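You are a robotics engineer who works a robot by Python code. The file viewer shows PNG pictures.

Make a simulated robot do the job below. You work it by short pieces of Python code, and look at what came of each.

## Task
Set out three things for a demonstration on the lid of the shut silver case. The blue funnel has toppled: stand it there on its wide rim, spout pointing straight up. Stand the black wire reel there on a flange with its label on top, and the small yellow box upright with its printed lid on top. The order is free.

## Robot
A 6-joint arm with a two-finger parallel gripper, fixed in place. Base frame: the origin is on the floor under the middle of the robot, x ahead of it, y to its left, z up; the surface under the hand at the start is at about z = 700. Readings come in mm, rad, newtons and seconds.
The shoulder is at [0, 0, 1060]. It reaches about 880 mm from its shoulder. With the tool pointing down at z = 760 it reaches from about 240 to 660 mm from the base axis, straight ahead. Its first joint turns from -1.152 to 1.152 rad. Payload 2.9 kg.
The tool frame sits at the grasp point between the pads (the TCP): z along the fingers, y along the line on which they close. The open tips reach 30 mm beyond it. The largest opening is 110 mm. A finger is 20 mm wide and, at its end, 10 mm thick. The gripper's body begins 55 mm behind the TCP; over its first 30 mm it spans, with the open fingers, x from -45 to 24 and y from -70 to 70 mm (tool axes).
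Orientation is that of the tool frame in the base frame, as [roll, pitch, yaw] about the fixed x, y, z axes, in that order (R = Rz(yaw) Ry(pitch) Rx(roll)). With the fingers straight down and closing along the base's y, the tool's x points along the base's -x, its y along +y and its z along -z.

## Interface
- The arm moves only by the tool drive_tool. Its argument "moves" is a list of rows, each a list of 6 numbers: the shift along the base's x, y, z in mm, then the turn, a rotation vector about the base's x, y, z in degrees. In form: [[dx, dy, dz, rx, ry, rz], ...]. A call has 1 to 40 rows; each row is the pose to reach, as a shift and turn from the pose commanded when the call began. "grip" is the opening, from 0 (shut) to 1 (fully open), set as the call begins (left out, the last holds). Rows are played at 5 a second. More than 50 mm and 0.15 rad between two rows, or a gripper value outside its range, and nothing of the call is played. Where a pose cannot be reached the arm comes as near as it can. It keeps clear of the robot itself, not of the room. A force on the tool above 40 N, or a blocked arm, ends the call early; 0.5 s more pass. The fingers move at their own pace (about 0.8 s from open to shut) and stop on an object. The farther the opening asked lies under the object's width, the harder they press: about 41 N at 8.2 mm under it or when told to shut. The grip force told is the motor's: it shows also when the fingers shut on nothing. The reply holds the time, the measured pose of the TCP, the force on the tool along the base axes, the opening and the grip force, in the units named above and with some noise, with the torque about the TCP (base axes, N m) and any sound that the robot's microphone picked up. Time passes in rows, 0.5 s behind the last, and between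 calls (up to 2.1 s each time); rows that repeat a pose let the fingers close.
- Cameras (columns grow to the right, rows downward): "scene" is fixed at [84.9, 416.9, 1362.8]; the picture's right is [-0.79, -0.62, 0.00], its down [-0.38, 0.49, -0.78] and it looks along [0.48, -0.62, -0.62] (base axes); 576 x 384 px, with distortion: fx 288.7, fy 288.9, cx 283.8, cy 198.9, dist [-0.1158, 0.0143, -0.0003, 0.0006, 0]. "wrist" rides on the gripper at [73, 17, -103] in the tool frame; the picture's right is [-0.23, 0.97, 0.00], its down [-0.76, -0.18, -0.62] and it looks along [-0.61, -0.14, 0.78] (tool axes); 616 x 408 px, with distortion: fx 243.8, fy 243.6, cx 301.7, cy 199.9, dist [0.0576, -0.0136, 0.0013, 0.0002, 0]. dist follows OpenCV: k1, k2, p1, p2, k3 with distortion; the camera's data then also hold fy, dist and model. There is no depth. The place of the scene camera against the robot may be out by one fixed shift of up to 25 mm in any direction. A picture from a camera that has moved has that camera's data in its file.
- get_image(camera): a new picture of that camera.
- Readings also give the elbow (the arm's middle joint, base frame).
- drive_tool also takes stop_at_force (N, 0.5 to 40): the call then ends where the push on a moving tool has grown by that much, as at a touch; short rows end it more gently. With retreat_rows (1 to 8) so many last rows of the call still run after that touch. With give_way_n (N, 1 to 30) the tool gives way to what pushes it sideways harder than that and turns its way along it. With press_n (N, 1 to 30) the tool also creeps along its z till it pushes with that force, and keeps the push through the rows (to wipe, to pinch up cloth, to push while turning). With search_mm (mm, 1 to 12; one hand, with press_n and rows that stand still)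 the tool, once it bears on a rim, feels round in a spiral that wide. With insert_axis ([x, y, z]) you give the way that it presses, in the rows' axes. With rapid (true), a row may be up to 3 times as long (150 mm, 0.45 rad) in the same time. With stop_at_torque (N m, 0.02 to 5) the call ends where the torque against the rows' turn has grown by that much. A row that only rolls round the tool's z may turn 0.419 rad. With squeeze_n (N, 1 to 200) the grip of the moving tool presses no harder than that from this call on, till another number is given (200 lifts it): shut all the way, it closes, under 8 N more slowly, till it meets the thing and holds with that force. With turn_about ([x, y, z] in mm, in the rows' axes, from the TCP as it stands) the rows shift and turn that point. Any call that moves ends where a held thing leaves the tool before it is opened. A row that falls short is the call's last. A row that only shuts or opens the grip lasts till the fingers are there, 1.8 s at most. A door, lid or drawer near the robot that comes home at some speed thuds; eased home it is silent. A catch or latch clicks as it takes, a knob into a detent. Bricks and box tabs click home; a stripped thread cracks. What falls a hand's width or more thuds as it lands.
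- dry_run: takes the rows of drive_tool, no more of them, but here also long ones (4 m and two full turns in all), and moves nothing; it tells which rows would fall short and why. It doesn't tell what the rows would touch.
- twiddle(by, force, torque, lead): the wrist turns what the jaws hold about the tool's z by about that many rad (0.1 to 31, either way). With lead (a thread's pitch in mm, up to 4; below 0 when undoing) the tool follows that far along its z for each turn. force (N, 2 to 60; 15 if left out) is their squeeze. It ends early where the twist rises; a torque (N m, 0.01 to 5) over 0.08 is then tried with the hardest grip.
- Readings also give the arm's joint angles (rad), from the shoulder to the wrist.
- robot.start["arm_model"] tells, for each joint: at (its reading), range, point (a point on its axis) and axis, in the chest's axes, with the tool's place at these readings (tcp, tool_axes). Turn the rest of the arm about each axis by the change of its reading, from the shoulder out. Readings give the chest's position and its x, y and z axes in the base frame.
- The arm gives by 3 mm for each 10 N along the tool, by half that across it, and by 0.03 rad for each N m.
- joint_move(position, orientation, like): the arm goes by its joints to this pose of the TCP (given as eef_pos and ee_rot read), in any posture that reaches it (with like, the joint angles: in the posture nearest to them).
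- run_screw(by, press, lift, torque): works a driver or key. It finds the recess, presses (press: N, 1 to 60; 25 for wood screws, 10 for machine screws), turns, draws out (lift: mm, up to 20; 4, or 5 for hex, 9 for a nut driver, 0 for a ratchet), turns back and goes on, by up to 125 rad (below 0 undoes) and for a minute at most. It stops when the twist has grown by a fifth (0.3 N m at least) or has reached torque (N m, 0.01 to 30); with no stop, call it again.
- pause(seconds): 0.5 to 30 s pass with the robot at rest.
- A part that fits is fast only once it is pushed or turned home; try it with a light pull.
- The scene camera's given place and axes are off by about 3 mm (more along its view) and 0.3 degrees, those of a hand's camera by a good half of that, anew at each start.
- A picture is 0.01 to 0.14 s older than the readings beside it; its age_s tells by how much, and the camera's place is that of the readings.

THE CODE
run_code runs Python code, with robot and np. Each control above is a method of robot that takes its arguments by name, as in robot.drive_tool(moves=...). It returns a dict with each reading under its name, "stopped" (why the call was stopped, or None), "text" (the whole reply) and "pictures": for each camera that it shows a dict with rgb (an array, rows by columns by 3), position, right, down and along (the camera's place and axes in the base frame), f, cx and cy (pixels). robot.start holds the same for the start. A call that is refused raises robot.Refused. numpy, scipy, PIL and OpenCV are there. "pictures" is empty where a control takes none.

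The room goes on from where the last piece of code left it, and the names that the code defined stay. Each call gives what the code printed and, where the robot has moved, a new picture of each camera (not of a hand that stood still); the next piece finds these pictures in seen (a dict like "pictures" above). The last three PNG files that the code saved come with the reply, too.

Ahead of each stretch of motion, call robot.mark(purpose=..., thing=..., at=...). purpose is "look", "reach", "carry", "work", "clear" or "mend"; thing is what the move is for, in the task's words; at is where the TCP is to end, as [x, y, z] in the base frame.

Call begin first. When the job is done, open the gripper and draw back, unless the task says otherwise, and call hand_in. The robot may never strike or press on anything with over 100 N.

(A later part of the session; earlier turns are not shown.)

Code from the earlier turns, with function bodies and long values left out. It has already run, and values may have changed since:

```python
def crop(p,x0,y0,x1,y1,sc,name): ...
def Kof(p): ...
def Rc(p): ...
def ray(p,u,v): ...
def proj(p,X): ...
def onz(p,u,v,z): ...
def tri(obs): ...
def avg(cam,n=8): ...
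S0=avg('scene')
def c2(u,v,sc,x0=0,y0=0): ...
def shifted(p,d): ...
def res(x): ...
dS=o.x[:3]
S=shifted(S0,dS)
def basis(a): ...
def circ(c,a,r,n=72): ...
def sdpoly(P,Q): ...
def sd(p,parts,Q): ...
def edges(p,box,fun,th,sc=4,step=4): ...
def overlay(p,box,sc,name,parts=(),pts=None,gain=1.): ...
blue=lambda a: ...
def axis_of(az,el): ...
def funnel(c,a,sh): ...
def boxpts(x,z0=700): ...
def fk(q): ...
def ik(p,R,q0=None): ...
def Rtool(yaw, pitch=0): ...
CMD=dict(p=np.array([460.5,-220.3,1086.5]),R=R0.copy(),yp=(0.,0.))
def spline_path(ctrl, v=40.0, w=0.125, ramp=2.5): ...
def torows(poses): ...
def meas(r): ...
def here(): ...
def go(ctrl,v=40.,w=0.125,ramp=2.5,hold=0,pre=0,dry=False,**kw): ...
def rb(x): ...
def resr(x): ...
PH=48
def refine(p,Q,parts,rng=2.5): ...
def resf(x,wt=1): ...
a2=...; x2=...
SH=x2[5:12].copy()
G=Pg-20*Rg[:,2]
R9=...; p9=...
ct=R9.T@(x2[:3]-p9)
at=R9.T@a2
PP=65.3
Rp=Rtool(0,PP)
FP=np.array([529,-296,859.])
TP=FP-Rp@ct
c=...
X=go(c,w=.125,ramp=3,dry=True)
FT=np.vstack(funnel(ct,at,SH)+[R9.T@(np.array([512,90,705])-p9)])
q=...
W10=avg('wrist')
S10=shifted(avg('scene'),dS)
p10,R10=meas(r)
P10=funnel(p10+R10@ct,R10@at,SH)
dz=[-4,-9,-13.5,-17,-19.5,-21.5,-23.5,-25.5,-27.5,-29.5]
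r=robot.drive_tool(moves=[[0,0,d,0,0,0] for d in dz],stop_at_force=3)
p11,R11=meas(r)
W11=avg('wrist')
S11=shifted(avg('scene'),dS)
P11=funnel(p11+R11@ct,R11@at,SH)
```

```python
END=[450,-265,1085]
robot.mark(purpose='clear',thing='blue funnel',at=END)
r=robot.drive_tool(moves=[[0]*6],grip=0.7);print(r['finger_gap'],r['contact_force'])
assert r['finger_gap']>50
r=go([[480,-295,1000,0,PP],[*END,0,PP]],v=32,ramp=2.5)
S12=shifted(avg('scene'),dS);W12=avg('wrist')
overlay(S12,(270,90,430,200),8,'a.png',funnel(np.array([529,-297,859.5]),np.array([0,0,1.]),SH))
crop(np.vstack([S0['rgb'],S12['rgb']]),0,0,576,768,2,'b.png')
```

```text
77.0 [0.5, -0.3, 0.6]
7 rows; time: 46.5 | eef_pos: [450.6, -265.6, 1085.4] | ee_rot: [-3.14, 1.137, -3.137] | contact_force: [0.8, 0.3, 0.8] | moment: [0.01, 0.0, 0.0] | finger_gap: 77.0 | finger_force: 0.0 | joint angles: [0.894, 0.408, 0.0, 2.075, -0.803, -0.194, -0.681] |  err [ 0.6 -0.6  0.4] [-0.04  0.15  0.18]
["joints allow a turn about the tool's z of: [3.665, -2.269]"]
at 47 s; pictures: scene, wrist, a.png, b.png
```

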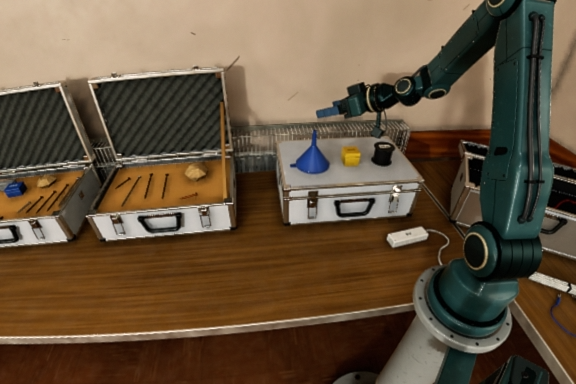

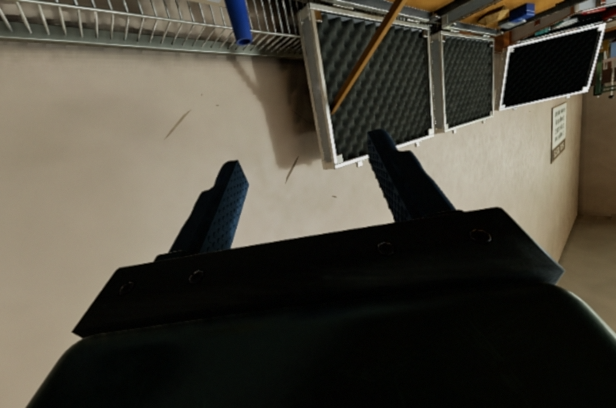

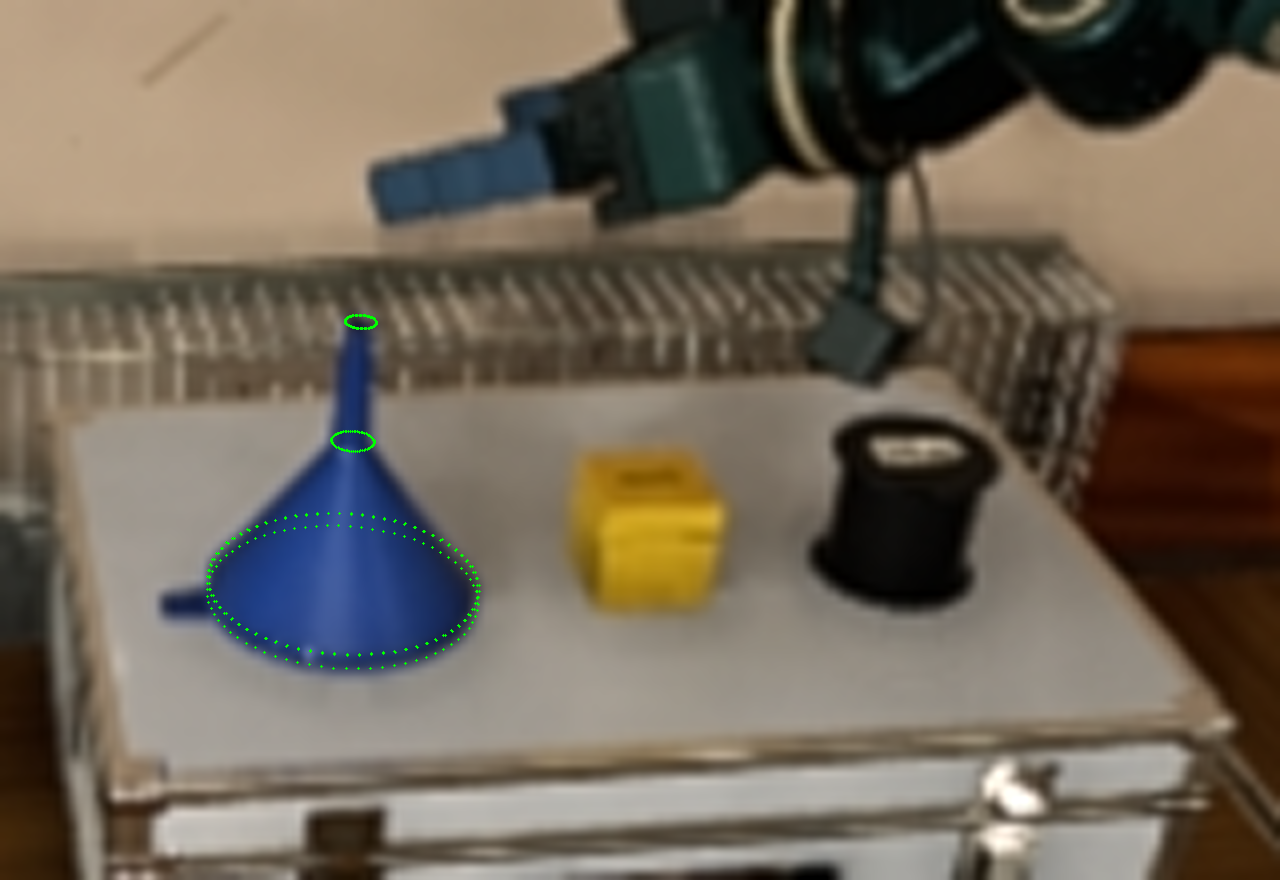

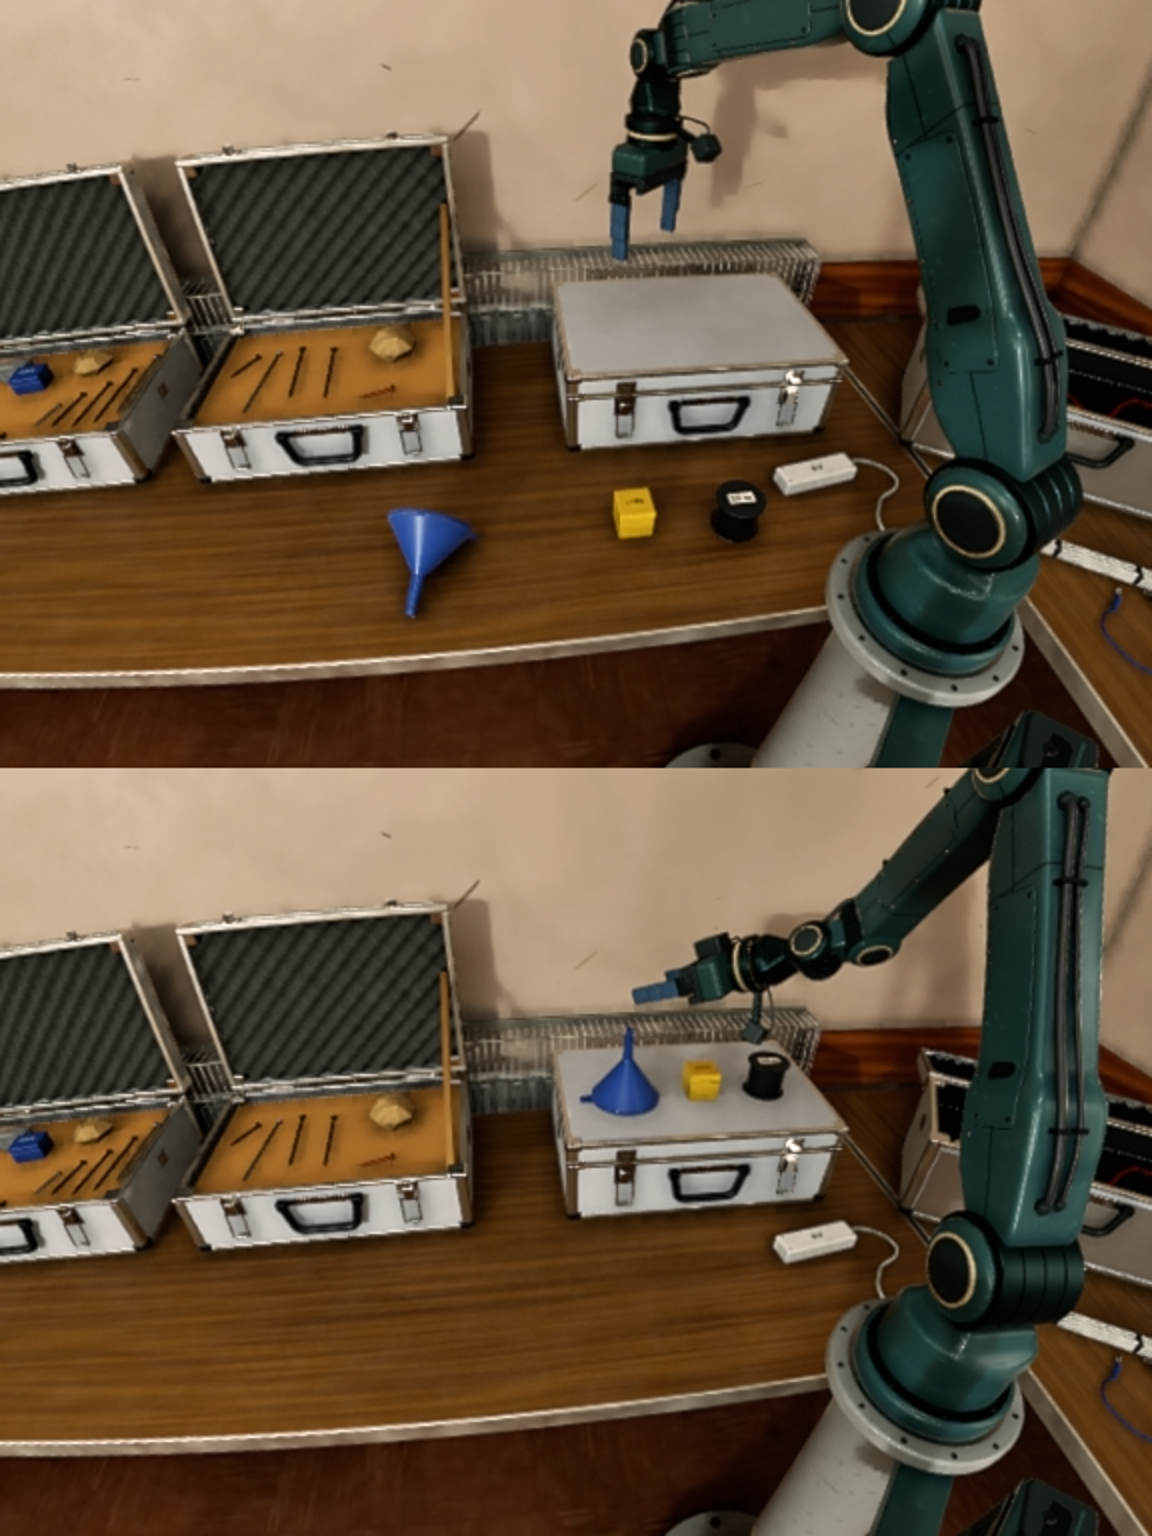

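Request:
hand_in()

```text
Handed in.
```

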